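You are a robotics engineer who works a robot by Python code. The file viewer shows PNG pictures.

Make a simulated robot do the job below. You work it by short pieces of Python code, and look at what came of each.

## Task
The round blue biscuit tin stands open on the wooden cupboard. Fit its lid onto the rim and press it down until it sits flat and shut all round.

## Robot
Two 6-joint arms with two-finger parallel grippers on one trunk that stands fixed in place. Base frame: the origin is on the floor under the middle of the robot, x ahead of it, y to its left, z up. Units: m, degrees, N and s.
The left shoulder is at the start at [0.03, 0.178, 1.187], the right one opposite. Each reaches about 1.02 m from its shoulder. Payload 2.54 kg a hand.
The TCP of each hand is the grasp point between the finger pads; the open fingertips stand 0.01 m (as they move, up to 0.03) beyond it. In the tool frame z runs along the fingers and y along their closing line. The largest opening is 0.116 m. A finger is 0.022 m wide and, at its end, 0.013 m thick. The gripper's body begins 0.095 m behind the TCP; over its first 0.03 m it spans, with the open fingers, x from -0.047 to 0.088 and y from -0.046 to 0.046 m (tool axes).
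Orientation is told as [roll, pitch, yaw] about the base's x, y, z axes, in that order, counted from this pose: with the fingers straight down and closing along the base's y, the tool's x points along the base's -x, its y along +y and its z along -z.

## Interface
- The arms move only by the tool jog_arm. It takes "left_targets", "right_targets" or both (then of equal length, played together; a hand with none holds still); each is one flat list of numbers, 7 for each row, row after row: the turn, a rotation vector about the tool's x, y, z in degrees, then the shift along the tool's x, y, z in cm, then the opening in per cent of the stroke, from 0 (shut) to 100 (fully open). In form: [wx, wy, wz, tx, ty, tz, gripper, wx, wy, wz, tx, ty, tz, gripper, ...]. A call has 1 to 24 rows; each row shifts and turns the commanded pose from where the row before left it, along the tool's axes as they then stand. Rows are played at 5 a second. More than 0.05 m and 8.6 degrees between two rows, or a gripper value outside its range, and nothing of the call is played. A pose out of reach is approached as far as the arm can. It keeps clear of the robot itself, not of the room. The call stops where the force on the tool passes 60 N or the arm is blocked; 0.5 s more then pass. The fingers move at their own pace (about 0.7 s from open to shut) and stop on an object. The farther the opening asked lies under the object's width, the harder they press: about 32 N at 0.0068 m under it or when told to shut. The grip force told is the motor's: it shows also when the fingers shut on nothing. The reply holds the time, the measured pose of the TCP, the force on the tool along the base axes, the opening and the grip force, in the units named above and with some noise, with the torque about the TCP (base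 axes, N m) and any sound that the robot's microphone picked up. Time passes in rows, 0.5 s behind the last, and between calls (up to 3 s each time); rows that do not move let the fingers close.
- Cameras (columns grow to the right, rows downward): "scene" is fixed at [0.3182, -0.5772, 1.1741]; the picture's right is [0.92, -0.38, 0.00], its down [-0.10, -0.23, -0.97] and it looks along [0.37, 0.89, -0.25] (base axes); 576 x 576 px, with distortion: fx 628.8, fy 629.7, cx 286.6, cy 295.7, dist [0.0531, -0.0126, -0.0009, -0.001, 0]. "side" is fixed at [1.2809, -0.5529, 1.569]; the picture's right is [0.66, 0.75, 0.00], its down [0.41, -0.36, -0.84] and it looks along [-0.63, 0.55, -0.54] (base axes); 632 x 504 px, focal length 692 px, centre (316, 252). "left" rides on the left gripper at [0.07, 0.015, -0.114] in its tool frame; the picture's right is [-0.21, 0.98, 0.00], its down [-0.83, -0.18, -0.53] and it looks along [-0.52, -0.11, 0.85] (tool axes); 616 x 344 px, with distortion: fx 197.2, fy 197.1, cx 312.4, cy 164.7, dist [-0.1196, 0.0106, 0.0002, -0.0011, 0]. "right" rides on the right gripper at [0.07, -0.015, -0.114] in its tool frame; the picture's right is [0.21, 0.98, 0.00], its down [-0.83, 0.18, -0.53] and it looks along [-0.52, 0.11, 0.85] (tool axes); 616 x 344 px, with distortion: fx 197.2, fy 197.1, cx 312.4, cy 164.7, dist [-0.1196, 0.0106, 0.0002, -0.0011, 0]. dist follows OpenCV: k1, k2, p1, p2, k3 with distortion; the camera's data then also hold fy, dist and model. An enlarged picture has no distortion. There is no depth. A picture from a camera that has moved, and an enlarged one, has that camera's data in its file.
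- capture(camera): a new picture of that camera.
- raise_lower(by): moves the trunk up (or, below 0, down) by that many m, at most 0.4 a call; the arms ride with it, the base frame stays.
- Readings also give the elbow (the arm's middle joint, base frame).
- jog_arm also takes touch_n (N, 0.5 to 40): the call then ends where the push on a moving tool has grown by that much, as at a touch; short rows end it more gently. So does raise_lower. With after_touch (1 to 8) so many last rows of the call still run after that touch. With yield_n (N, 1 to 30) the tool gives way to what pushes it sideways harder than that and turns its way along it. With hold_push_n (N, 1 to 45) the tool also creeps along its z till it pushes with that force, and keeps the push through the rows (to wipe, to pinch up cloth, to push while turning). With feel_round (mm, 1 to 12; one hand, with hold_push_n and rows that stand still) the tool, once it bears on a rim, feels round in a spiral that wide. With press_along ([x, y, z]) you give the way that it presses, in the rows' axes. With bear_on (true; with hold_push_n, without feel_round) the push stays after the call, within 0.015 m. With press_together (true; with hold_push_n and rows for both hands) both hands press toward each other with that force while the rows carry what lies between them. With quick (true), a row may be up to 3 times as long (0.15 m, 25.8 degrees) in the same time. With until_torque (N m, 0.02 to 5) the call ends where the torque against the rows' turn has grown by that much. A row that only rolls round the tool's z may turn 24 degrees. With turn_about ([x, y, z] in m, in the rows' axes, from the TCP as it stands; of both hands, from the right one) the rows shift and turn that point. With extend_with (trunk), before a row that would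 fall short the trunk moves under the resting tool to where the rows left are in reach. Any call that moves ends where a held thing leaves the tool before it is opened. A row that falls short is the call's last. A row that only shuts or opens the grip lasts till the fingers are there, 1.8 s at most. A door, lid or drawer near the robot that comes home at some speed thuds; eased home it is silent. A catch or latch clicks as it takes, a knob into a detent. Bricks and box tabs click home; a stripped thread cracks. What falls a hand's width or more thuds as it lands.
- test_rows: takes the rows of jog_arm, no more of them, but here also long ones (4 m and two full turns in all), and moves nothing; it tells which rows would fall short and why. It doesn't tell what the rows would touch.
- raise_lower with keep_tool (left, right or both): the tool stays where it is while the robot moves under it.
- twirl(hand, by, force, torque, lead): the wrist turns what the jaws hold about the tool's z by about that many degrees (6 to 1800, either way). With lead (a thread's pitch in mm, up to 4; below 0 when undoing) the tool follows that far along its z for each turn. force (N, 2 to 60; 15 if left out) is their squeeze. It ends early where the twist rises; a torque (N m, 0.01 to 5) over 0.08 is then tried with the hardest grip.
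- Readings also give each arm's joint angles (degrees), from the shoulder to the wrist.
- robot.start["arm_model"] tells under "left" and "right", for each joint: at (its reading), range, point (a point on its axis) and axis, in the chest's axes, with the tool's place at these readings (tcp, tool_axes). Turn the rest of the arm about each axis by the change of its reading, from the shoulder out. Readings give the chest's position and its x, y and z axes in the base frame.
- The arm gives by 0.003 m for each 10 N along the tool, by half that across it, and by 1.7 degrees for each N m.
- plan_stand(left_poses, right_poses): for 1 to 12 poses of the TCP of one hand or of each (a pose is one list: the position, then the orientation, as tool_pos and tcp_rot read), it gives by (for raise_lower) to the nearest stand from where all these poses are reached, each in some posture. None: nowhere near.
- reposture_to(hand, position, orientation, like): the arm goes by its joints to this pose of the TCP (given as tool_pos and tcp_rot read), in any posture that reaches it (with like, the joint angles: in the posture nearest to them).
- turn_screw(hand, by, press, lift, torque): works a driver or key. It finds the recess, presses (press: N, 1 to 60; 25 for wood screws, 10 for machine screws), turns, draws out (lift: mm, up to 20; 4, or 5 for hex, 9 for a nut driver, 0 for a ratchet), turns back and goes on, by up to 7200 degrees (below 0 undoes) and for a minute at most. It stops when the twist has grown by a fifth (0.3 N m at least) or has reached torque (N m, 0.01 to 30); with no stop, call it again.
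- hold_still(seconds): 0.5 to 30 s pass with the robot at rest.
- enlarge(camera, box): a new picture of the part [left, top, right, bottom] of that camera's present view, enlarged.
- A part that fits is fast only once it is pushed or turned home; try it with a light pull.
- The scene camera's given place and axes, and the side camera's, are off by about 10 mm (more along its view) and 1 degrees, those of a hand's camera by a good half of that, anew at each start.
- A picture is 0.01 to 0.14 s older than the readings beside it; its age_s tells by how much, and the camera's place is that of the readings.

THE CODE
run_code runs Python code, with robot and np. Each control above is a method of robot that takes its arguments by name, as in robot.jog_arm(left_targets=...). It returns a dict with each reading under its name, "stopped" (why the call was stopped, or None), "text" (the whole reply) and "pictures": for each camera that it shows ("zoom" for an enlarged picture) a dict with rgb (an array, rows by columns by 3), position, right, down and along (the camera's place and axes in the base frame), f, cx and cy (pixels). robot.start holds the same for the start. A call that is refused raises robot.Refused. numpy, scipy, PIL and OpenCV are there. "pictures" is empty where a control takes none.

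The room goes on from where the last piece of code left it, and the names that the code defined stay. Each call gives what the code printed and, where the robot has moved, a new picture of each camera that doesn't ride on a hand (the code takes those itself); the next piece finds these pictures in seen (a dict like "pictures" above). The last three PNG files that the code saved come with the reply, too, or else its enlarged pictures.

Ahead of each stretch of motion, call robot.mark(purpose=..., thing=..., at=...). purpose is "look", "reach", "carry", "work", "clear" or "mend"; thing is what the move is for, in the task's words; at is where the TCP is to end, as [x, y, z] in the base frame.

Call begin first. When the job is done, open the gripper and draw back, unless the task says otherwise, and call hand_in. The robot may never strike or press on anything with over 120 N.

Request:
begin()

```text
The code runs in /workdir/runs/start0.
clock: 0.0
left_tool_pos: [0.513, 0.2571, 1.0778]
left_tcp_rot: [0.0, 0.0, 0.0]
left_ft_force: [0.2, 0.8, 0.3]
left_moment: [0.01, -0.03, 0.02]
left_width: 0.1161
left_grasp_force: 0.0
left_joint angles: [9.3, 20.3, 0.0, 126.1, 0.0, 89.9, -9.3]
left_elbow: [0.1505, 0.1974, 1.5179]
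right_tool_pos: [0.5306, -0.0966, 1.084]
right_tcp_rot: [0.0, 0.0, 0.0]
right_ft_force: [-0.1, -0.6, 0.0]
right_moment: [0.0, 0.02, 0.03]
right_width: 0.1162
right_grasp_force: 0.0
right_joint angles: [-9.2, 22.3, 0.0, 123.9, 0.0, 89.9, 9.2]
right_elbow: [0.1601, -0.1576, 1.5145]
trunk travel left (down, up): [-0.235, 0.305]
chest position: [0.0029, 0.0009, 1.1856]
chest axes: [[1.0, 0.0002, -0.0028], [-0.0002, 1.0, -0.0004], [0.0028, 0.0004, 1.0]]
at 0 s; pictures: scene, side
```

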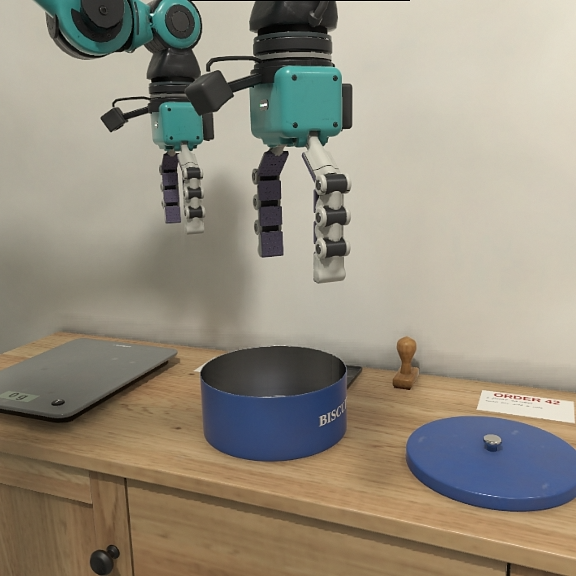

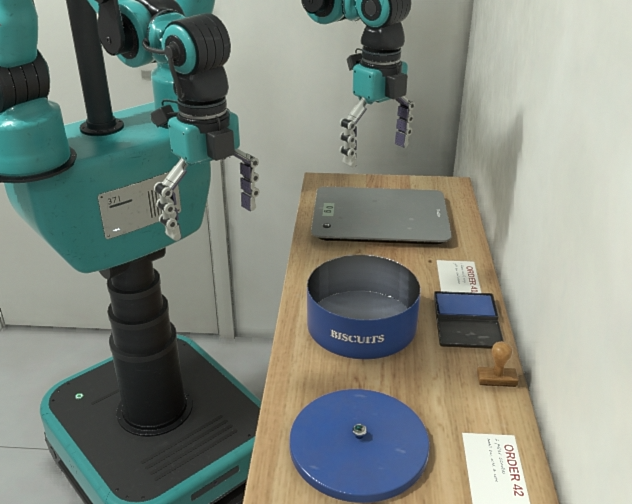

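```python
from PIL import Image
import cv2
print(robot.start.keys())
for k,v in robot.start['pictures'].items():
    print(k,{a:b for a,b in v.items() if a!='rgb'})
print(robot.start['arm_model'])
P={}
for c in ['left','right']:
    r=robot.capture(camera=c)
    p=r['pictures'][c]; P[c]=p
    print(c,{a:b for a,b in p.items() if a!='rgb'})
    Image.fromarray(p['rgb']).resize((1232,688),Image.LANCZOS).save(c+'.png')
```

```text
dict_keys(['stopped', 'text', 'clock', 'left_tool_pos', 'left_tcp_rot', 'left_ft_force', 'left_moment', 'left_width', 'left_grasp_force', 'left_joint angles', 'left_elbow', 'right_tool_pos', 'right_tcp_rot', 'right_ft_force', 'right_moment', 'right_width', 'right_grasp_force', 'right_joint angles', 'right_elbow', 'trunk travel left (down, up)', 'chest position', 'chest axes', 'pictures', 'arm_model'])
scene {'position': array([ 0.3182, -0.5772,  1.1741]), 'right': array([ 0.9233, -0.3842,  0.    ]), 'down': array([-0.0966, -0.2322, -0.9679]), 'along': array([ 0.3718,  0.8936, -0.2515]), 'f': 628.8, 'cx': 286.6, 'cy': 295.7, 'fy': 629.7, 'dist': array([ 0.0531, -0.0126, -0.0009, -0.001 ,  0.    ]), 'model': 'radial', 'age_s': 0.04}
right {'position': array([ 0.4627, -0.1133,  1.1985]), 'right': array([-2.163e-01,  9.763e-01, -6.000e-04]), 'down': array([0.8251, 0.1832, 0.5344]), 'along': array([ 0.5219,  0.1151, -0.8452]), 'f': 197.2, 'cx': 312.4, 'cy': 164.7, 'fy': 197.1, 'dist': array([-0.1196,  0.0106,  0.0002, -0.0011,  0.    ]), 'model': 'radial', 'age_s': 0.021}
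left {'position': array([0.4426, 0.2729, 1.192 ]), 'right': array([ 2.144e-01,  9.768e-01, -2.000e-04]), 'down': array([ 0.8274, -0.1815,  0.5315]), 'along': array([ 0.519 , -0.1141, -0.8471]), 'f': 197.2, 'cx': 312.4, 'cy': 164.7, 'fy': 197.1, 'dist': array([-0.1196,  0.0106,  0.0002, -0.0011,  0.    ]), 'model': 'radial', 'age_s': 0.029}
side {'position': array([ 1.2809, -0.5529,  1.569 ]), 'right': array([0.6591, 0.7521, 0.    ]), 'down': array([ 0.4064, -0.3561, -0.8415]), 'along': array([-0.6328,  0.5546, -0.5403]), 'f': 692.4, 'cx': 316.0, 'cy': 252.0, 'age_s': 0.027}
{'left': {'at': [9.34, 20.26, 0.0, 126.07, 0.02, 89.88, -9.33], 'range': [[-129.0, 129.0], [-52.0, 84.0], [0.0, 0.0], [28.0, 167.0], [-164.0, 164.0], [-115.0, 115.0], [-172.0, 172.0]], 'point': [[0.0271, 0.1777, -0.1623], [0.0266, 0.1776, 0.0015], [0.0626, 0.1835, 0.1011], [0.1465, 0.1973, 0.3336], [0.4074, 0.2402, 0.1421], [0.5061, 0.2565, 0.1424], [0.5064, 0.2565, 0.0774]], 'axis': [[-0.0028, -0.0004, 1.0], [0.0, 0.0, 0.0], [0.0, 0.0, 0.0], [0.0, 0.0, 0.0], [-0.9867, -0.1623, -0.0028], [-0.1623, 0.9867, -0.0003], [-0.0049, -0.0005, 1.0]], 'slides': [False, False, False, False, False, False, False], 'tcp': [0.5072, 0.2566, -0.1026], 'tool_axes': [[-1.0, -0.0001, -0.0049], [-0.0001, 1.0, 0.0005], [0.0049, 0.0005, -1.0]]}, 'right': {'at': [-9.23, 22.26, 0.0, 123.95, -0.02, 89.89, 9.22], 'range': [[-129.0, 129.0], [-52.0, 84.0], [0.0, 0.0], [28.0, 167.0], [-164.0, 164.0], [-115.0, 115.0], [-172.0, 172.0]], 'point': [[0.0271, -0.1786, -0.1624], [0.0266, -0.1787, 0.0013], [0.066, -0.1723, 0.0996], [0.158, -0.1573, 0.3289], [0.4257, -0.1138, 0.1474], [0.5244, -0.0978, 0.1477], [0.5247, -0.0978, 0.0827]], 'axis': [[0.0028, 0.0004, -1.0], [0.0, 0.0, 0.0], [0.0, 0.0, 0.0], [0.0, 0.0, 0.0], [0.9871, 0.1604, 0.0028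], [-0.1603, 0.9871, -0.0004], [0.0047, 0.0004, -1.0]], 'slides': [False, False, False, False, False, False, False], 'tcp': [0.5256, -0.0977, -0.0973], 'tool_axes': [[-1.0, -0.0002, -0.0047], [-0.0002, 1.0, 0.0004], [0.0047, 0.0004, -1.0]]}}
left {'position': array([0.4426, 0.2729, 1.192 ]), 'right': array([ 2.144e-01,  9.768e-01, -2.000e-04]), 'down': array([ 0.8274, -0.1815,  0.5315]), 'along': array([ 0.519 , -0.1141, -0.8471]), 'f': 197.2, 'cx': 312.4, 'cy': 164.7, 'fy': 197.1, 'dist': array([-0.1196,  0.0106,  0.0002, -0.0011,  0.    ]), 'model': 'radial', 'age_s': 0.029}
right {'position': array([ 0.4627, -0.1133,  1.1985]), 'right': array([-2.163e-01,  9.763e-01, -6.000e-04]), 'down': array([0.8251, 0.1832, 0.5344]), 'along': array([ 0.5219,  0.1151, -0.8452]), 'f': 197.2, 'cx': 312.4, 'cy': 164.7, 'fy': 197.1, 'dist': array([-0.1196,  0.0106,  0.0002, -0.0011,  0.    ]), 'model': 'radial', 'age_s': 0.021}
at 0 s; pictures: left.png, right.png
```

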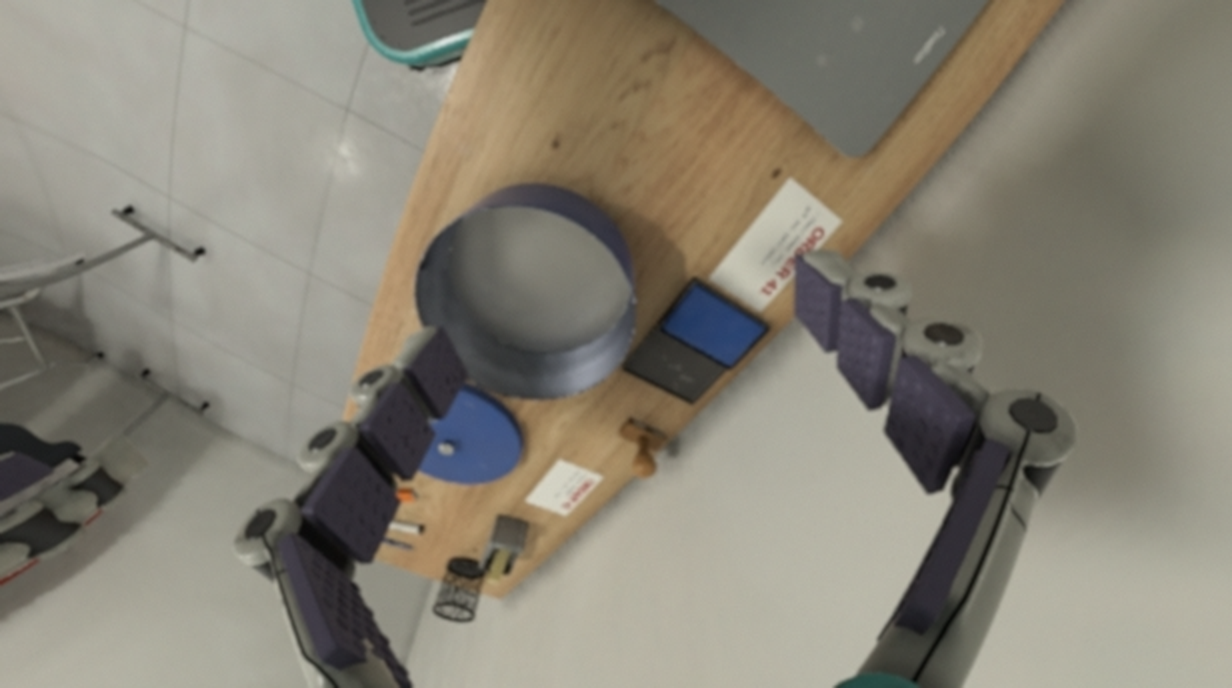

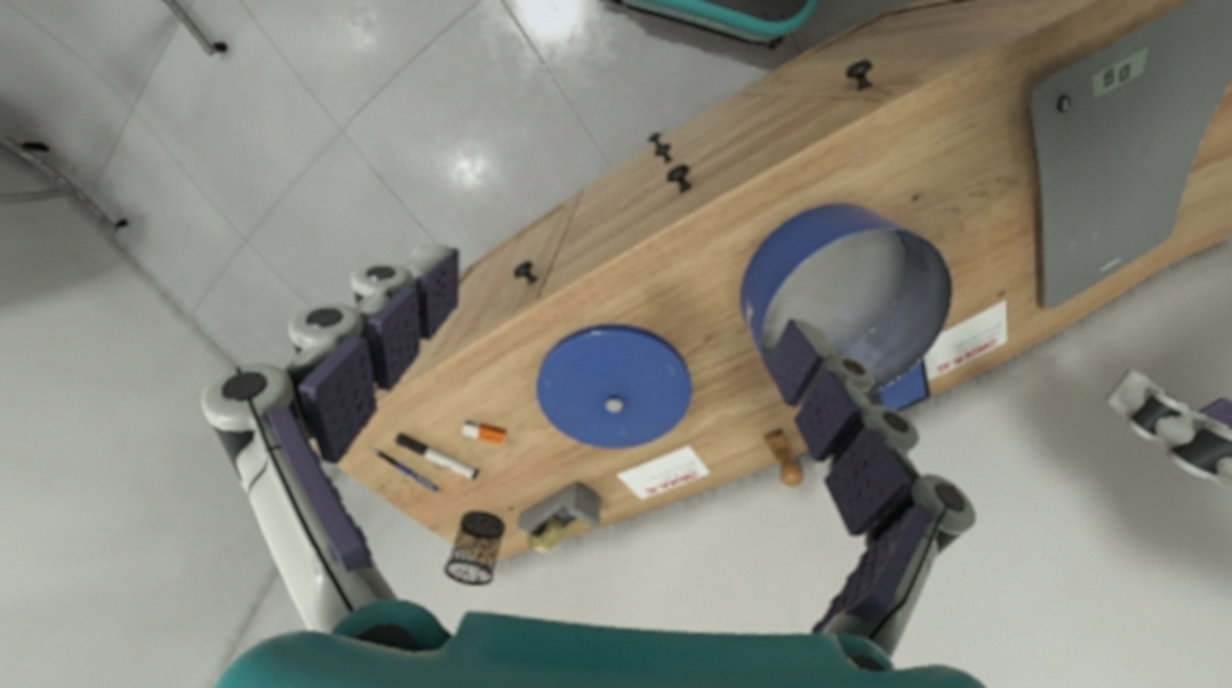

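```python
Z={}
def zoom(cam,box,name):
    r=robot.enlarge(camera=cam,box=box); p=r['pictures']['zoom']; Z[name]=p
    print(name,p['rgb'].shape,{a:b for a,b in p.items() if a!='rgb'})
    Image.fromarray(p['rgb']).save(name+'.png'); return p
zoom('scene',[396,370,576,550],'sc_lid')
zoom('scene',[185,315,365,495],'sc_tin')
zoom('scene',[462,413,522,473],'sc_knob')
```

```text
sc_lid (576, 576, 3) {'position': array([ 0.3182, -0.5772,  1.1741]), 'right': array([ 0.9233, -0.3842,  0.    ]), 'down': array([-0.0966, -0.2322, -0.9679]), 'along': array([ 0.3718,  0.8936, -0.2515]), 'f': 2031.7, 'cx': -350.6, 'cy': -237.8, 'age_s': 0.04}
sc_tin (576, 576, 3) {'position': array([ 0.3182, -0.5772,  1.1741]), 'right': array([ 0.9233, -0.3842,  0.    ]), 'down': array([-0.0966, -0.2322, -0.9679]), 'along': array([ 0.3718,  0.8936, -0.2515]), 'f': 2015.2, 'cx': 324.9, 'cy': -60.5, 'age_s': 0.04}
sc_knob (576, 576, 3) {'position': array([ 0.3182, -0.5772,  1.1741]), 'right': array([ 0.9233, -0.3842,  0.    ]), 'down': array([-0.0966, -0.2322, -0.9679]), 'along': array([ 0.3718,  0.8936, -0.2515]), 'f': 6081.2, 'cx': -1685.1, 'cy': -1125.5, 'age_s': 0.04}
at 0 s; pictures: sc_lid.png, sc_tin.png, sc_knob.png
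```

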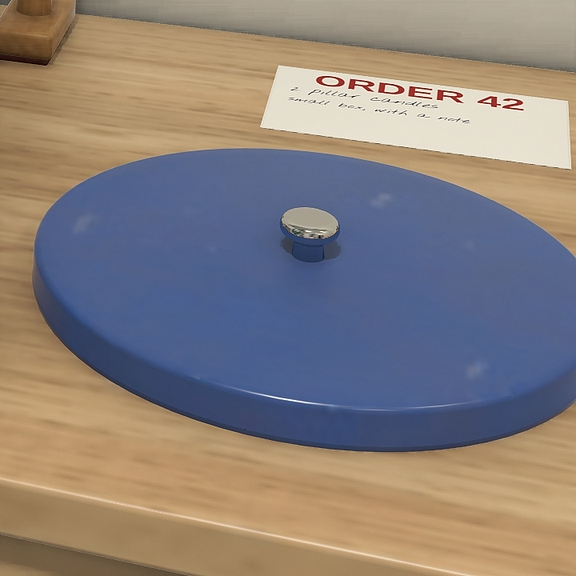

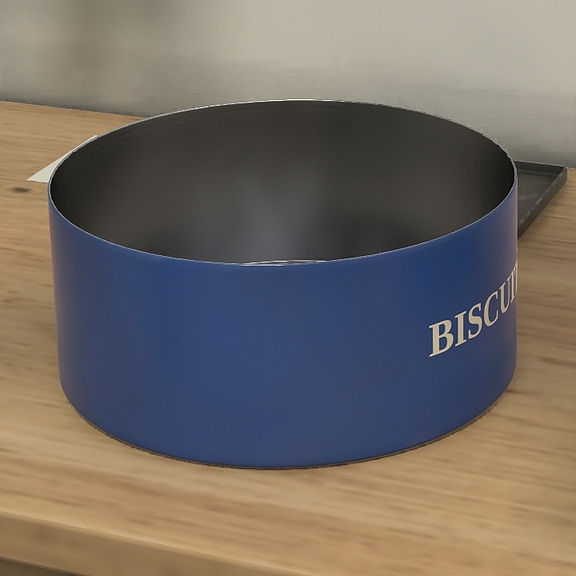

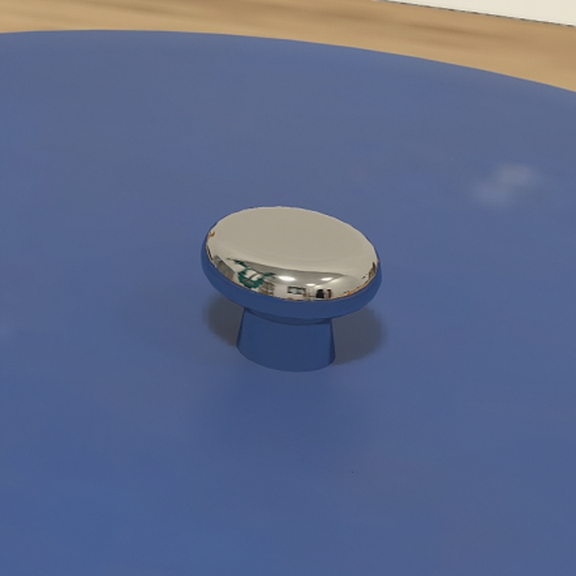

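```python
zoom('side',[280,354,440,504],'si_lid')
zoom('side',[293,235,433,375],'si_tin')
zoom('side',[335,405,385,455],'si_knob')
```

```text
si_lid (504, 632, 3) {'position': array([ 1.2809, -0.5529,  1.569 ]), 'right': array([0.6591, 0.7521, 0.    ]), 'down': array([ 0.4064, -0.3561, -0.8415]), 'along': array([-0.6328,  0.5546, -0.5403]), 'f': 2326.3, 'cx': 168.2, 'cy': -342.7, 'age_s': 0.027}
si_tin (504, 632, 3) {'position': array([ 1.2809, -0.5529,  1.569 ]), 'right': array([0.6591, 0.7521, 0.    ]), 'down': array([ 0.4064, -0.3561, -0.8415]), 'along': array([-0.6328,  0.5546, -0.5403]), 'f': 2492.5, 'cx': 146.8, 'cy': 61.2, 'age_s': 0.027}
si_knob (504, 632, 3) {'position': array([ 1.2809, -0.5529,  1.569 ]), 'right': array([0.6591, 0.7521, 0.    ]), 'down': array([ 0.4064, -0.3561, -0.8415]), 'along': array([-0.6328,  0.5546, -0.5403]), 'f': 6979.0, 'cx': -127.5, 'cy': -1542.2, 'age_s': 0.027}
at 0 s; pictures: si_lid.png, si_tin.png, si_knob.png
```

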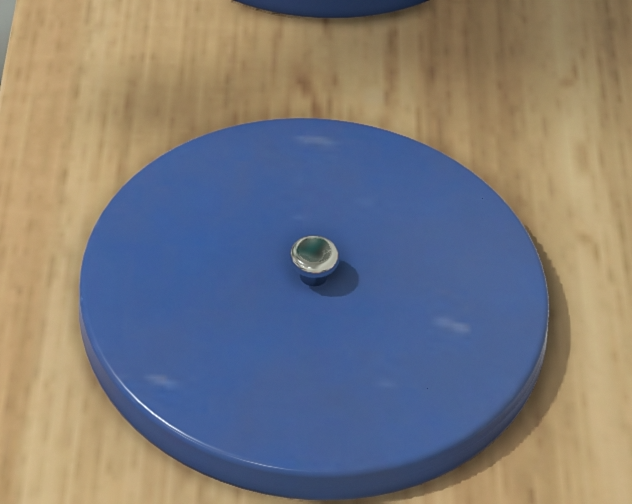

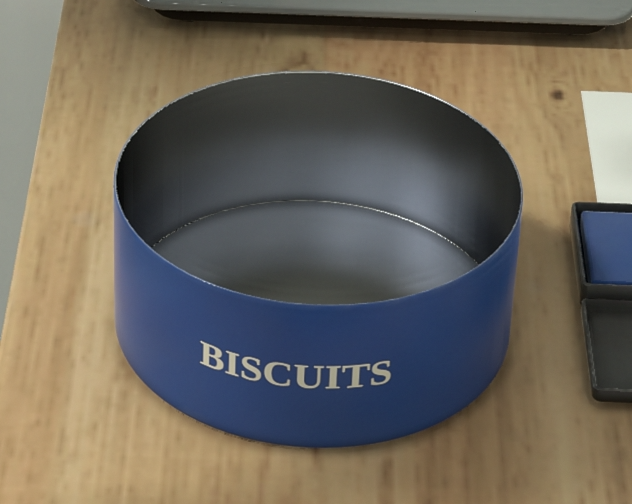

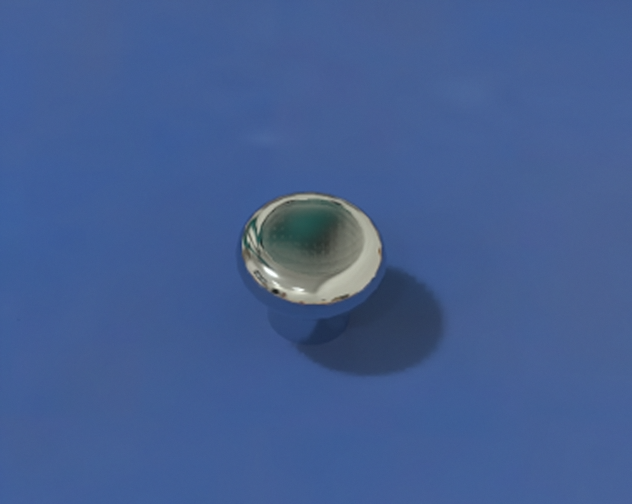

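```python
from scipy.spatial.transform import Rotation as Rot
from scipy.optimize import least_squares
def Rm(p): return np.array([p['right'],p['down'],p['along']],float)
def norm_xy(p,uv):
    uv=np.atleast_2d(np.array(uv,float))
    K=np.array([[p['f'],0,p['cx']],[0,p.get('fy',p['f']),p['cy']],[0,0,1.]])
    if 'dist' in p:
        return cv2.undistortPointsIter(uv.reshape(-1,1,2),K,np.array(p['dist'],float),None,None,(3,100,1e-9)).reshape(-1,2)
    return (uv-[p['cx'],p['cy']])/p['f']
def ray(p,uv):
    n=norm_xy(p,uv); d=np.c_[n,np.ones(len(n))]@Rm(p)
    return d/np.linalg.norm(d,axis=1)[:,None]
def tri(obs):
    A=np.zeros((3,3));b=np.zeros(3)
    for p,uv in obs:
        d=ray(p,uv)[0];M=np.eye(3)-np.outer(d,d);A+=M;b+=M@p['position']
    X=np.linalg.solve(A,b)
    return X,[np.linalg.norm(np.cross(X-p['position'],ray(p,uv)[0])) for p,uv in obs]
def proj(p,X):
    X=np.atleast_2d(X);c=(X-p['position'])@Rm(p).T;n=c[:,:2]/c[:,2:]
    if 'dist' in p:
        k1,k2,p1,p2,k3=p['dist'];x,y=n.T;r2=x*x+y*y;s=1+k1*r2+k2*r2**2+k3*r2**3
        n=np.c_[x*s+2*p1*x*y+p2*(r2+2*x*x),y*s+p1*(r2+2*y*y)+2*p2*x*y]
    return n*[p['f'],p.get('fy',p['f'])]+[p['cx'],p['cy']]
print(tri([(Z['sc_knob'],(293,238)),(Z['si_knob'],(312,237))]))
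print(tri([(Z['sc_knob'],(293,238)),(Z['si_knob'],(312,237)),(P['right'],(307,202)),(P['left'],(223,224))]))
zoom('right',[255,140,360,245],'r_lid')
zoom('right',[360,92,490,212],'r_tin')
zoom('left',[198,82,328,208],'l_tin')
```

```text
(array([ 0.79994608, -0.04814741,  0.82638551]), [np.float64(0.0016172609835083031), np.float64(0.0016172609835081726)])
(array([ 0.7991212 , -0.05350125,  0.83167483]), [np.float64(0.004395989227242425), np.float64(0.004743174771949095), np.float64(0.0012630536550750754), np.float64(0.005155255127302923)])
r_lid (346, 616, 3) {'position': array([ 0.4627, -0.1133,  1.1985]), 'right': array([-2.163e-01,  9.763e-01, -6.000e-04]), 'down': array([0.8251, 0.1832, 0.5344]), 'along': array([ 0.5219,  0.1151, -0.8452]), 'f': 633.6, 'cx': 324.3, 'cy': 80.3, 'age_s': 0.021}
r_tin (346, 616, 3) {'position': array([ 0.4627, -0.1133,  1.1985]), 'right': array([-2.163e-01,  9.763e-01, -6.000e-04]), 'down': array([0.8251, 0.1832, 0.5344]), 'along': array([ 0.5219,  0.1151, -0.8452]), 'f': 493.5, 'cx': -10.4, 'cy': 211.3, 'age_s': 0.021}
l_tin (346, 616, 3) {'position': array([0.4426, 0.2729, 1.192 ]), 'right': array([ 2.144e-01,  9.768e-01, -2.000e-04]), 'down': array([ 0.8274, -0.1815,  0.5315]), 'along': array([ 0.519 , -0.1141, -0.8471]), 'f': 509.9, 'cx': 445.4, 'cy': 228.8, 'age_s': 0.029}
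at 0 s; pictures: r_lid.png, r_tin.png, l_tin.png
```

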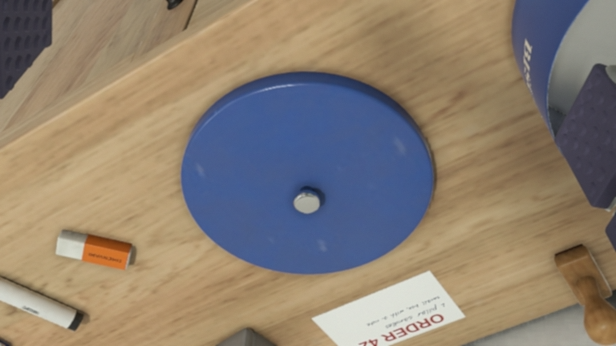

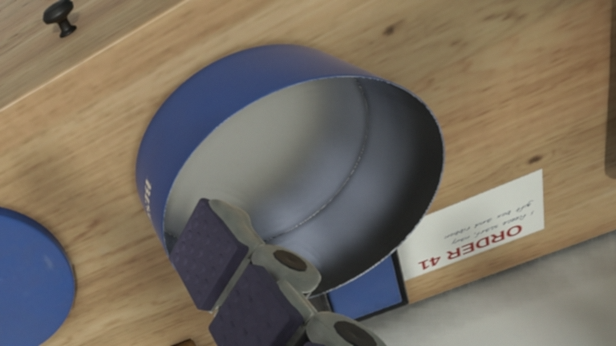

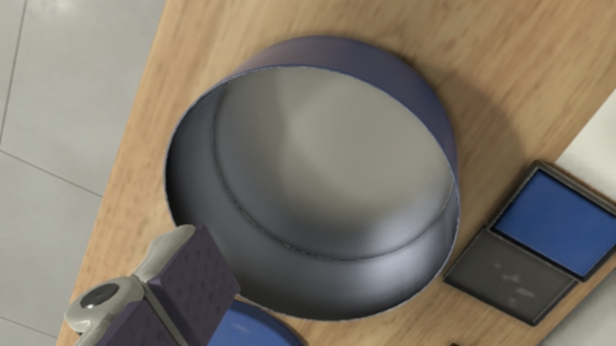

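```python
rimpts={'sc_tin':[(48,195),(100,136),(300,99),(450,123),(517,175),(450,233),(280,265),(150,254)],
'si_tin':[(116,180),(310,72),(522,195),(340,305),(200,279),(450,281),(200,93),(450,110)],
'l_tin':[(165,170),(290,66),(459,210),(330,320),(420,118),(200,100)],
'r_tin':[(343,76),(443,150),(200,145),(165,225),(400,245),(330,290)]}
def hit(p,uv,z):
    d=ray(p,uv);return p['position']+d*((z-p['position'][2])/d[:,2])[:,None]
def fitc(pts):
    def f(x): return np.concatenate([np.linalg.norm(hit(Z[k],v,x[2])[:,:2]-x[:2],axis=1)-x[3] for k,v in pts.items()])
    s=least_squares(f,[0.65,0.1,0.87,0.09]);return s.x,np.round(s.fun*1000,1)
print(fitc(rimpts))
lidpts={'sc_lid':[(35,250),(240,149),(450,183),(570,250),(330,408),(150,360),(500,392)],
'si_lid':[(81,290),(305,119),(548,300),(320,474),(160,418),(480,420),(150,163),(480,180)],
'r_lid':[(182,175),(308,273),(433,180),(300,84),(230,250),(400,240)]}
print(fitc(lidpts))
zoom('scene',[456,355,576,475],'sc_p42')
zoom('side',[440,404,560,504],'si_p42')
zoom('side',[410,245,530,365],'si_p41')
```

```text
(array([0.60138952, 0.15146117, 0.87397784, 0.09800115]), array([ -1.2, -11.3, -12.1,  -7.3,  -0.7,  -2.3,   1.2,   2.5,  -1.4,
        -1.1,  -0.5,  -2.9,  -2.6,  -2.5,  -3.1,  -4.6,  13.9,   2.1,
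        -3.7,  10.3,  -2.9,   8. ,  -4.2,   8. ,  -8.7,  -4.7,  16. ,
        15.8]))
(array([ 0.80230501, -0.05086673,  0.81069866,  0.09861369]), array([ 4.1, -3.3, -2. , -2.6,  0. ,  3.6, -7.6,  0.6, -2.3,  0.2,  0.9,
       -0.9, -2.1, -0.6, -2.1,  3.4,  6. ,  1.2, -1.8,  4.1,  1.2]))
sc_p42 (576, 576, 3) {'position': array([ 0.3182, -0.5772,  1.1741]), 'right': array([ 0.9233, -0.3842,  0.    ]), 'down': array([-0.0966, -0.2322, -0.9679]), 'along': array([ 0.3718,  0.8936, -0.2515]), 'f': 3038.6, 'cx': -811.5, 'cy': -284.0, 'age_s': 0.04}
si_p42 (504, 632, 3) {'position': array([ 1.2809, -0.5529,  1.569 ]), 'right': array([0.6591, 0.7521, 0.    ]), 'down': array([ 0.4064, -0.3561, -0.8415]), 'along': array([-0.6328,  0.5546, -0.5403]), 'f': 3489.5, 'cx': -611.4, 'cy': -766.1, 'age_s': 0.027}
si_p41 (504, 632, 3) {'position': array([ 1.2809, -0.5529,  1.569 ]), 'right': array([0.6591, 0.7521, 0.    ]), 'down': array([ 0.4064, -0.3561, -0.8415]), 'along': array([-0.6328,  0.5546, -0.5403]), 'f': 2907.9, 'cx': -330.8, 'cy': 29.4, 'age_s': 0.027}
at 0 s; pictures: sc_p42.png, si_p42.png, si_p41.png
```

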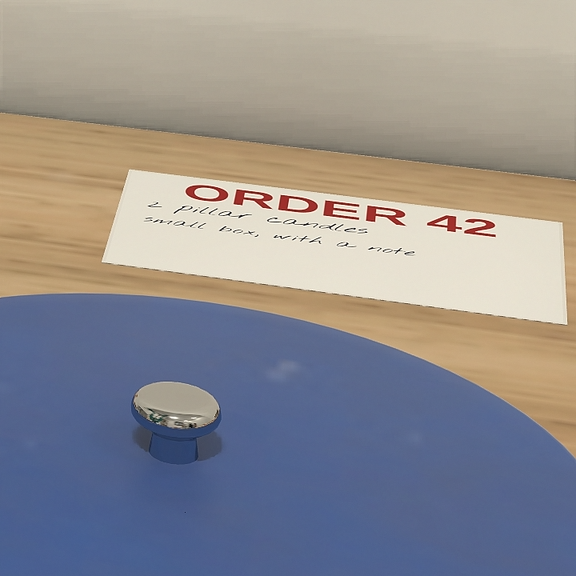

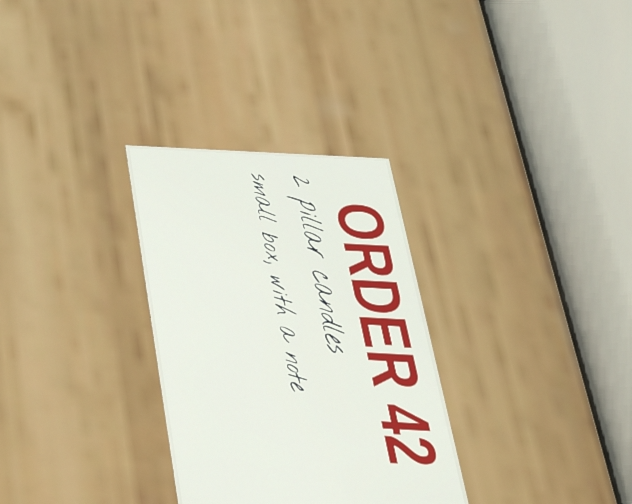

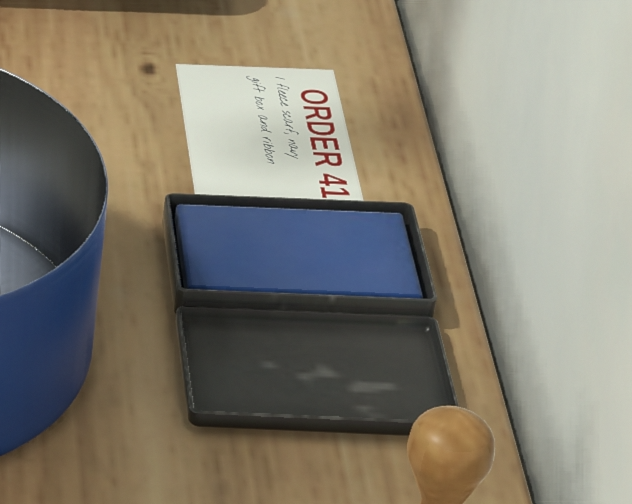

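```python
zoom('left',[305,75,435,205],'l_p41')
zoom('left',[205,190,310,265],'l_p42')
zoom('right',[295,205,370,255],'r_p42')
```

```text
l_p41 (346, 616, 3) {'position': array([0.4426, 0.2729, 1.192 ]), 'right': array([ 2.144e-01,  9.768e-01, -2.000e-04]), 'down': array([ 0.8274, -0.1815,  0.5315]), 'along': array([ 0.519 , -0.1141, -0.8471]), 'f': 486.9, 'cx': 152.4, 'cy': 241.0, 'age_s': 0.029}
l_p42 (346, 616, 3) {'position': array([0.4426, 0.2729, 1.192 ]), 'right': array([ 2.144e-01,  9.768e-01, -2.000e-04]), 'down': array([ 0.8274, -0.1815,  0.5315]), 'along': array([ 0.519 , -0.1141, -0.8471]), 'f': 827.6, 'cx': 555.3, 'cy': -106.7, 'age_s': 0.029}
r_p42 (346, 616, 3) {'position': array([ 0.4627, -0.1133,  1.1985]), 'right': array([-2.163e-01,  9.763e-01, -6.000e-04]), 'down': array([0.8251, 0.1832, 0.5344]), 'along': array([ 0.5219,  0.1151, -0.8452]), 'f': 1280.8, 'cx': 171.0, 'cy': -263.3, 'age_s': 0.021}
at 0 s; pictures: l_p41.png, l_p42.png, r_p42.png
```

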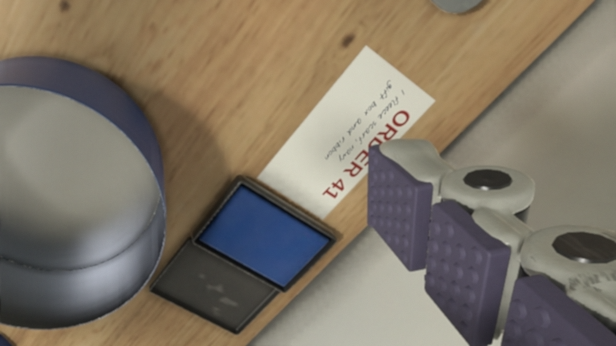

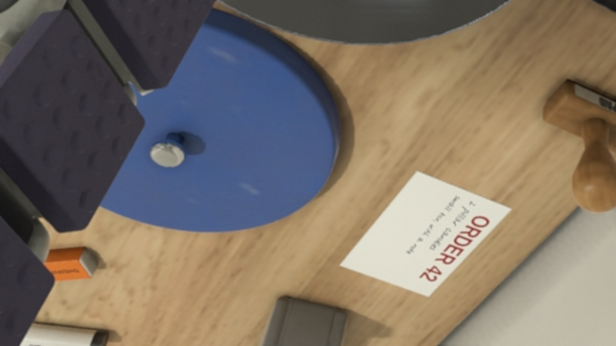

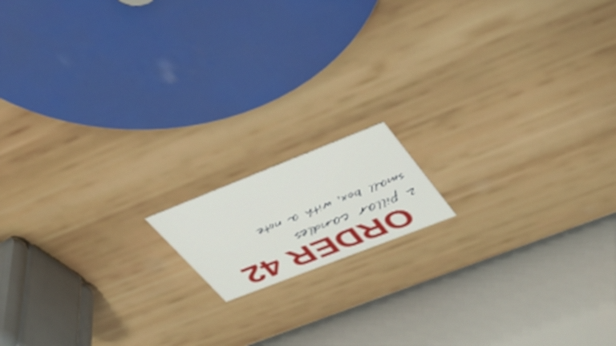

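```python
zoom('scene',[240,175,360,295],'sc_rf')
zoom('scene',[145,170,220,245],'sc_lf')
zoom('side',[150,150,270,250],'si_rf')
```

```text
sc_rf (576, 576, 3) {'position': array([ 0.3182, -0.5772,  1.1741]), 'right': array([ 0.9233, -0.3842,  0.    ]), 'down': array([-0.0966, -0.2322, -0.9679]), 'along': array([ 0.3718,  0.8936, -0.2515]), 'f': 3018.1, 'cx': 223.6, 'cy': 578.2, 'age_s': 0.04}
sc_lf (576, 576, 3) {'position': array([ 0.3182, -0.5772,  1.1741]), 'right': array([ 0.9233, -0.3842,  0.    ]), 'down': array([-0.0966, -0.2322, -0.9679]), 'along': array([ 0.3718,  0.8936, -0.2515]), 'f': 4849.1, 'cx': 1087.7, 'cy': 964.7, 'age_s': 0.04}
si_rf (504, 632, 3) {'position': array([ 1.2809, -0.5529,  1.569 ]), 'right': array([0.6591, 0.7521, 0.    ]), 'down': array([ 0.4064, -0.3561, -0.8415]), 'along': array([-0.6328,  0.5546, -0.5403]), 'f': 3489.5, 'cx': 850.2, 'cy': 514.1, 'age_s': 0.027}
at 0 s; pictures: sc_rf.png, sc_lf.png, si_rf.png
```

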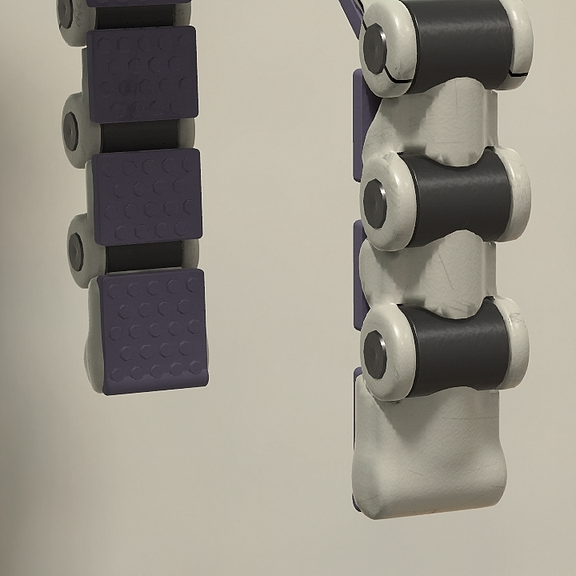

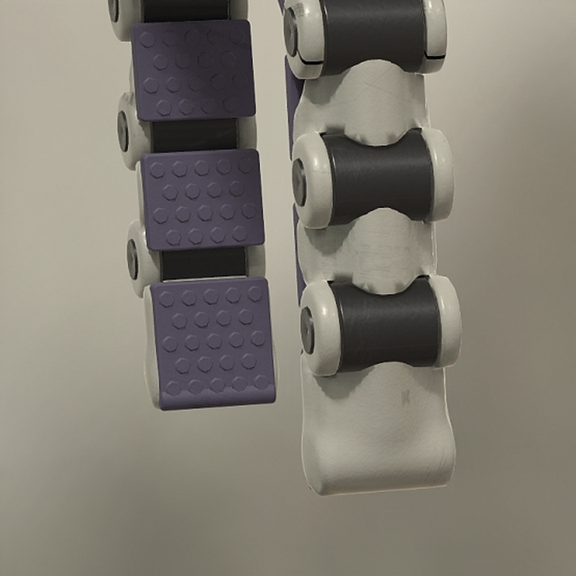

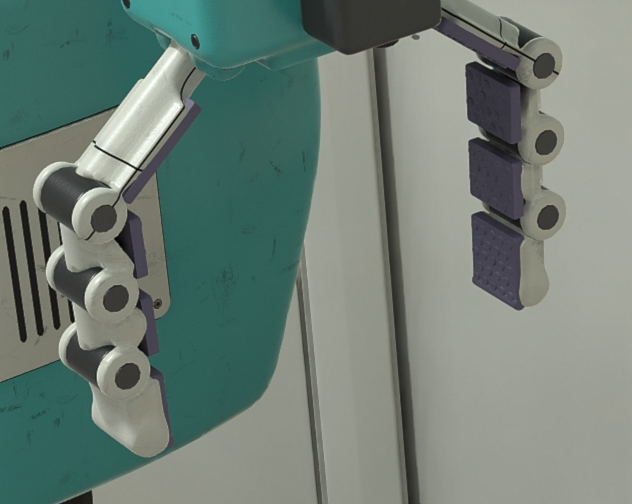

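```python
zoom('side',[330,95,425,175],'si_lf')
zoom('side',[295,165,475,265],'si_scale')
zoom('scene',[0,280,210,450],'sc_scale')
```

```text
si_lf (504, 632, 3) {'position': array([ 1.2809, -0.5529,  1.569 ]), 'right': array([0.6591, 0.7521, 0.    ]), 'down': array([ 0.4064, -0.3561, -0.8415]), 'along': array([-0.6328,  0.5546, -0.5403]), 'f': 4361.9, 'cx': -71.4, 'cy': 989.1, 'age_s': 0.027}
si_scale (504, 632, 3) {'position': array([ 1.2809, -0.5529,  1.569 ]), 'right': array([0.6591, 0.7521, 0.    ]), 'down': array([ 0.4064, -0.3561, -0.8415]), 'along': array([-0.6328,  0.5546, -0.5403]), 'f': 2431.0, 'cx': 73.7, 'cy': 381.9, 'age_s': 0.027}
sc_scale (576, 576, 3) {'position': array([ 0.3182, -0.5772,  1.1741]), 'right': array([ 0.9233, -0.3842,  0.    ]), 'down': array([-0.0966, -0.2322, -0.9679]), 'along': array([ 0.3718,  0.8936, -0.2515]), 'f': 1749.0, 'cx': 787.9, 'cy': 96.1, 'age_s': 0.04}
at 0 s; pictures: si_lf.png, si_scale.png, sc_scale.png
```

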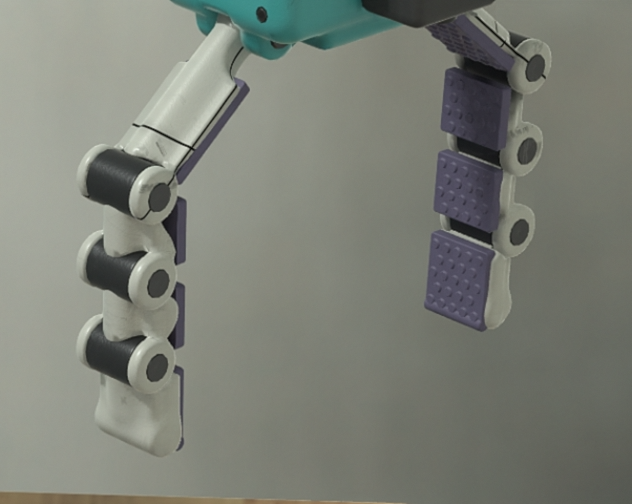

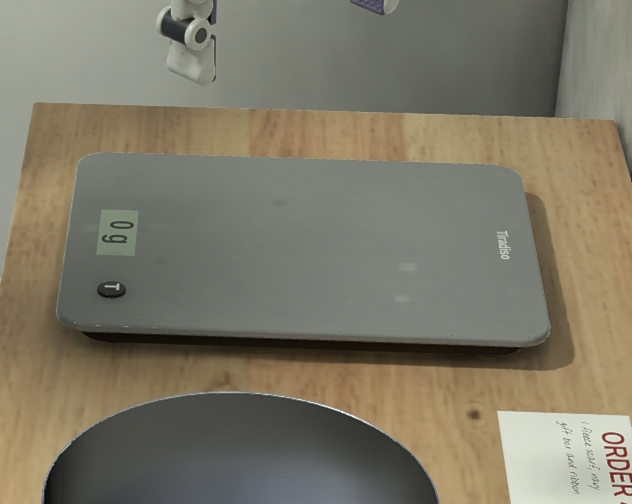

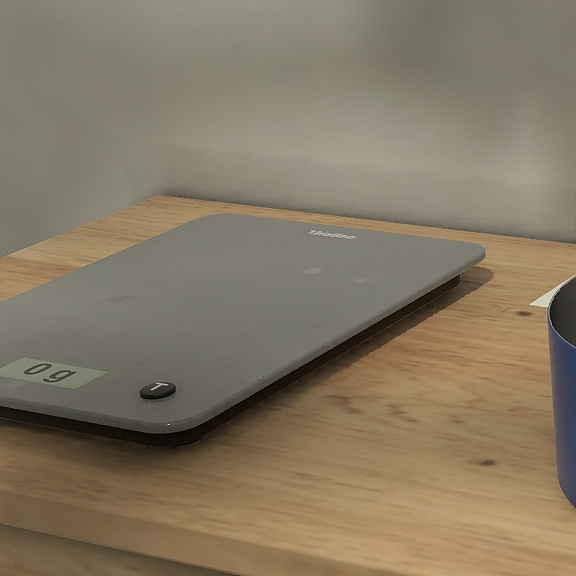

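```python
Z['r_raw']=P['right'];Z['l_raw']=P['left']
camof=lambda k:{'sc':0,'si':1,'l':2,'r':3}[k.split('_')[0]]
LM={'A42':{'sc_p42':(129,170),'si_p42':(388,159),'l_p42':(511,209),'r_p42':(456,216)},
'B42':{'sc_p42':(102,263),'si_p42':(126,146),'l_p42':(417,171),'r_p42':(384,122)},
'C42':{'sc_p42':(567,324),'l_p42':(340,265),'r_p42':(146,218)},
'D42':{'sc_p42':(562,222),'l_p42':(429,296),'r_p42':(225,301)},
'A41':{'si_p41':(332,70),'l_p41':(435,101),'r_tin':(544,228)},
'B41':{'si_p41':(176,64),'l_p41':(366,45),'r_tin':(542,169),'sc_tin':(27,180)},
'K1':{'si_p41':(148,69),'l_p41':(347,41),'r_tin':(534,159),'sc_scale':(523,314)},
'K2':{'sc_scale':(487,462),'l_p41':(65,5),'r_tin':(389,31)},
'T':{'sc_scale':(158,388),'si_scale':(111,288),'r_raw':(531.5,51.5)},
'knob':{'sc_knob':(293,238),'si_knob':(312,237),'r_lid':(306,202),'l_p42':(167,155)}}
flat=['A42','B42','C42','D42','A41','B41','K1','K2']
tR=np.array(robot.start['right_tool_pos']);tL=np.array(robot.start['left_tool_pos'])
FT=[('sc_rf',tR,-1,(105,393)),('sc_rf',tR,1,(209,385)),('sc_lf',tL,-1,(160,409)),('sc_lf',tL,1,(276,402)),
('si_rf',tR,-1,(473,283)),('si_rf',tR,1,(519,308)),('si_lf',tL,-1,(425,307)),('si_lf',tL,1,(483,330)),('l_p41',tL,-1,(370,143)),('l_p41',tL,1,(368,225))]
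def corr(p,c):
    q=dict(p);R=Rm(p);U,_,V=np.linalg.svd(R);R=U@V
    q['position']=p['position']+c[:3]@R
    R2=Rot.from_rotvec(c[3:]).as_matrix()@R
    q['right'],q['down'],q['along']=R2;return q
names=list(LM)
def circ_res(p,uv,c):
    # pixel distance to projected horizontal circle
    H=hit(p,uv,c[2]);d=H[:,:2]-c[:2];n=np.linalg.norm(d,axis=1);u=d/n[:,None]
    X=np.c_[c[:2]+u*c[3],np.full(len(u),c[2])];T=np.c_[-u[:,1],u[:,0],0*n]
    a=proj(p,X);b=proj(p,X+1e-4*T)-a;b/=np.linalg.norm(b,axis=1)[:,None]
    e=np.array(uv,float)-a
    return e[:,0]*b[:,1]-e[:,1]*b[:,0]
def unpack(x): return x[:24].reshape(4,6),x[24:28],x[28:32],x[32],x[33],x[34:].reshape(-1,3)
def res(x,show=False,wc=0.5):
    C,rim,lid,zt,dz,X=unpack(x);out=[]
    cz={k:corr(Z[k],C[camof(k)]) for k in used}
    for i,s in enumerate([1,1,.55,.55]): out+= [C[i,:3]/(np.array([.006,.006,.01])*s),C[i,3:]/(np.radians(.7)*s)]
    for n,Xn in zip(names,X):
        for k,uv in LM[n].items():
            e=(proj(cz[k],Xn)[0]-uv);out.append(e/max(1,Z[k]['f']/2500))
            if show: print(n,k,e.round(1))
        if n in flat: out.append([(Xn[2]-zt)/.0003])
    for k,t,s,uv in FT:
        e=proj(cz[k],t+[s*.0105,.058,-.01-dz])[0]-uv;out.append(e/4)
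        if show: print(k,e.round(1))
    out.append([dz/.002])
    for pts,c in((rimpts,rim),(lidpts,lid)):
        for k,v in pts.items():
            e=circ_res(cz[k],v,c);out.append(e*wc)
            if show: print(k,len(e),e.mean().round(2),e.std().round(2))
    out.append((X[names.index('knob')][:2]-lid[:2])/.0005)
    return np.concatenate(out)
used=set(k for n in LM for k in LM[n])|set(f[0] for f in FT)|set(rimpts)|set(lidpts)
x0=np.r_[np.zeros(24),.6,.15,.874,.095,.8,-.05,.81,.098,.79,0,np.ravel([tri([(Z[k],v) for k,v in LM[n].items()])[0] for n in names])]
s=least_squares(res,x0,x_scale=.001,loss='soft_l1');res(s.x,True)
C,rim,lid,zt,dz,X=unpack(s.x)
np.set_printoptions(suppress=True,precision=4,linewidth=150)
print(C[:,:3]*1000,np.degrees(C[:,3:]),rim,lid,zt,dz,X[-1],sep='\n')
```

```text
A42 sc_p42 [ 0.4 -0.5]
A42 si_p42 [ 0.  -0.1]
A42 l_p42 [ 0.4 -0.2]
A42 r_p42 [-0.1 -0.9]
B42 sc_p42 [ 0.2 -1.1]
B42 si_p42 [ 0.1 -0.2]
B42 l_p42 [ 0.3 -0.4]
B42 r_p42 [-0.6 -0.5]
C42 sc_p42 [-0.1 -0.1]
C42 l_p42 [ 0.1 -0.3]
C42 r_p42 [-0.3  0.2]
D42 sc_p42 [0.1 0.7]
D42 l_p42 [-0.8  0.4]
D42 r_p42 [1.1 0.3]
A41 si_p41 [-0. -0.]
A41 l_p41 [-0.  -0.3]
A41 r_tin [-0.1  0.3]
B41 si_p41 [0.2 0.2]
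B41 l_p41 [0.  0.7]
B41 r_tin [-0.3 -0. ]
B41 sc_tin [-1.3  0.1]
K1 si_p41 [-0.4 -0. ]
K1 l_p41 [-0.  -0.2]
K1 r_tin [0.4 0.4]
K1 sc_scale [ 0.4 -0.1]
K2 sc_scale [0.3 0.3]
K2 l_p41 [0.1 0.2]
K2 r_tin [ 0.3 -0.5]
T sc_scale [-0.1 -0. ]
T si_scale [-0.1  0.1]
T r_raw [0.2 0.4]
knob sc_knob [-1.1  0.7]
knob si_knob [-1.   0.8]
knob r_lid [0.8 1.7]
knob l_p42 [-0.2  0.4]
sc_rf [ 3.9 -1.3]
sc_rf [-2.3 -2.7]
sc_lf [1.9 0.7]
sc_lf [-4.1 -0.1]
si_rf [1.2 0.5]
si_rf [-2.6  1.3]
si_lf [2.7 1.8]
si_lf [-1.   1.2]
l_p41 [-0.1  2.3]
l_p41 [ 0.7 -5.9]
sc_tin 8 -0.46 1.57
si_tin 8 0.85 1.86
l_tin 6 0.01 0.78
r_tin 6 0.28 0.72
sc_lid 7 -0.57 1.97
si_lid 8 0.51 2.02
r_lid 6 0.94 1.12
[[  5.6776  -3.5605 -17.683 ]
 [ -2.561    0.7623  -1.8387]
 [  1.7734  -0.9674  13.177 ]
 [  1.2929   0.8183   2.9041]]
[[-0.6713  0.4102 -1.2665]
 [-0.4699  0.0228 -0.0019]
 [ 0.0955  0.1468 -0.0731]
 [-0.3749 -0.035   0.4924]]
[0.5987 0.1502 0.8848 0.0966]
[ 0.7969 -0.0507  0.8161  0.0985]
0.801124576595166
-0.0005119910131855956
[ 0.797  -0.0507  0.8339]
at 0 s; pictures: none, as the robot has not moved
```

```python
R0=np.diag([-1.,1,-1])
def Rtool(rpy): return Rot.from_euler('xyz',rpy,degrees=True).as_matrix()@R0
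for pitch in [0,-5,-8,-10,-12,-15,-20]:
    for yaw in [0,10]:
        try:
            r=robot.plan_stand(right_poses=[[0.797,-0.05,0.845,0,pitch,yaw],[0.79,-0.05,0.93,0,pitch,yaw],[0.599,0.15,0.95,0,pitch,yaw],[0.599,0.15,0.91,0,pitch,yaw]])
            print(pitch,yaw,r['text'])
        except robot.Refused as e: print(pitch,e)
print(Rtool([0,-10,0]))
```

```text
0 0 by: None
0 10 by: None
-5 0 by: None
-5 10 by: None
-8 0 by: None
-8 10 by: None
-10 0 by: -0.1
-10 10 by: -0.1
-12 0 by: 0.0
-12 10 by: 0.0
-15 0 by: -0.1
-15 10 by: 0.0
-20 0 by: -0.1
-20 10 by: 0.0
[[-0.9848  0.      0.1736]
 [ 0.      1.      0.    ]
 [-0.1736  0.     -0.9848]]
at 0 s; pictures: scene, side
```

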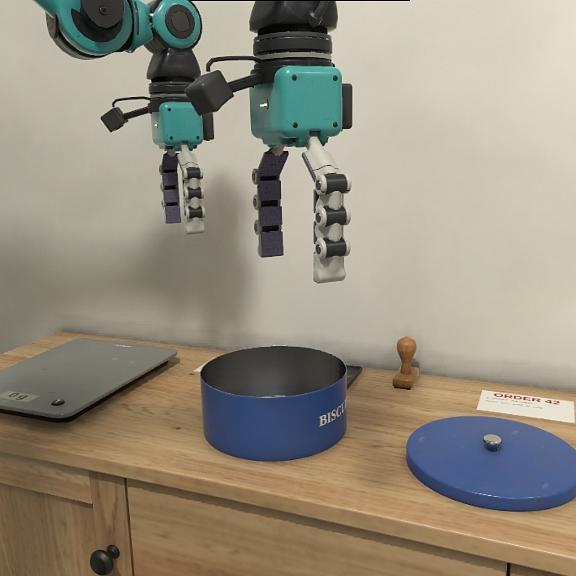

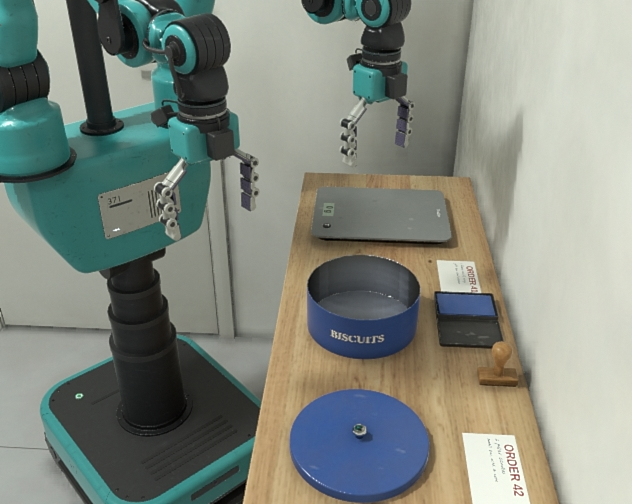

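```python
from scipy.spatial.transform import Slerp
def rows_from(p0,Rs,poses):
    rows=[];p=np.array(p0,float);R=Rs
    for q,Rq,g in poses:
        w=np.degrees(Rot.from_matrix(R.T@Rq).as_rotvec());t=R.T@(np.array(q)-p)*100
        rows+= [*w,*t,g];p=np.array(q,float);R=Rq
    return [float(v) for v in rows]
for pitch in [-9,-10,-11,-12,-13,-15]:
  for yaw in [10]:
    Rg=Rtool([0,pitch,yaw]);Rt=Rtool([0,pitch,yaw+10])
    rows=rows_from(tR,R0,[([0.79,-0.052,0.90],Rg,40),([0.793,-0.051,0.845],Rg,40),([0.77,-0.04,0.94],Rg,20),([0.595,0.15,0.95],Rt,20),([0.595,0.15,0.915],Rt,20)])
    print(pitch,yaw,robot.test_rows(right_targets=rows)['text'])
```

```text
-9 10 every row is in reach
-10 10 every row is in reach
-11 10 every row is in reach
-12 10 every row is in reach
-13 10 every row is in reach
-15 10 every row is in reach
at 0 s; pictures: scene, side
```

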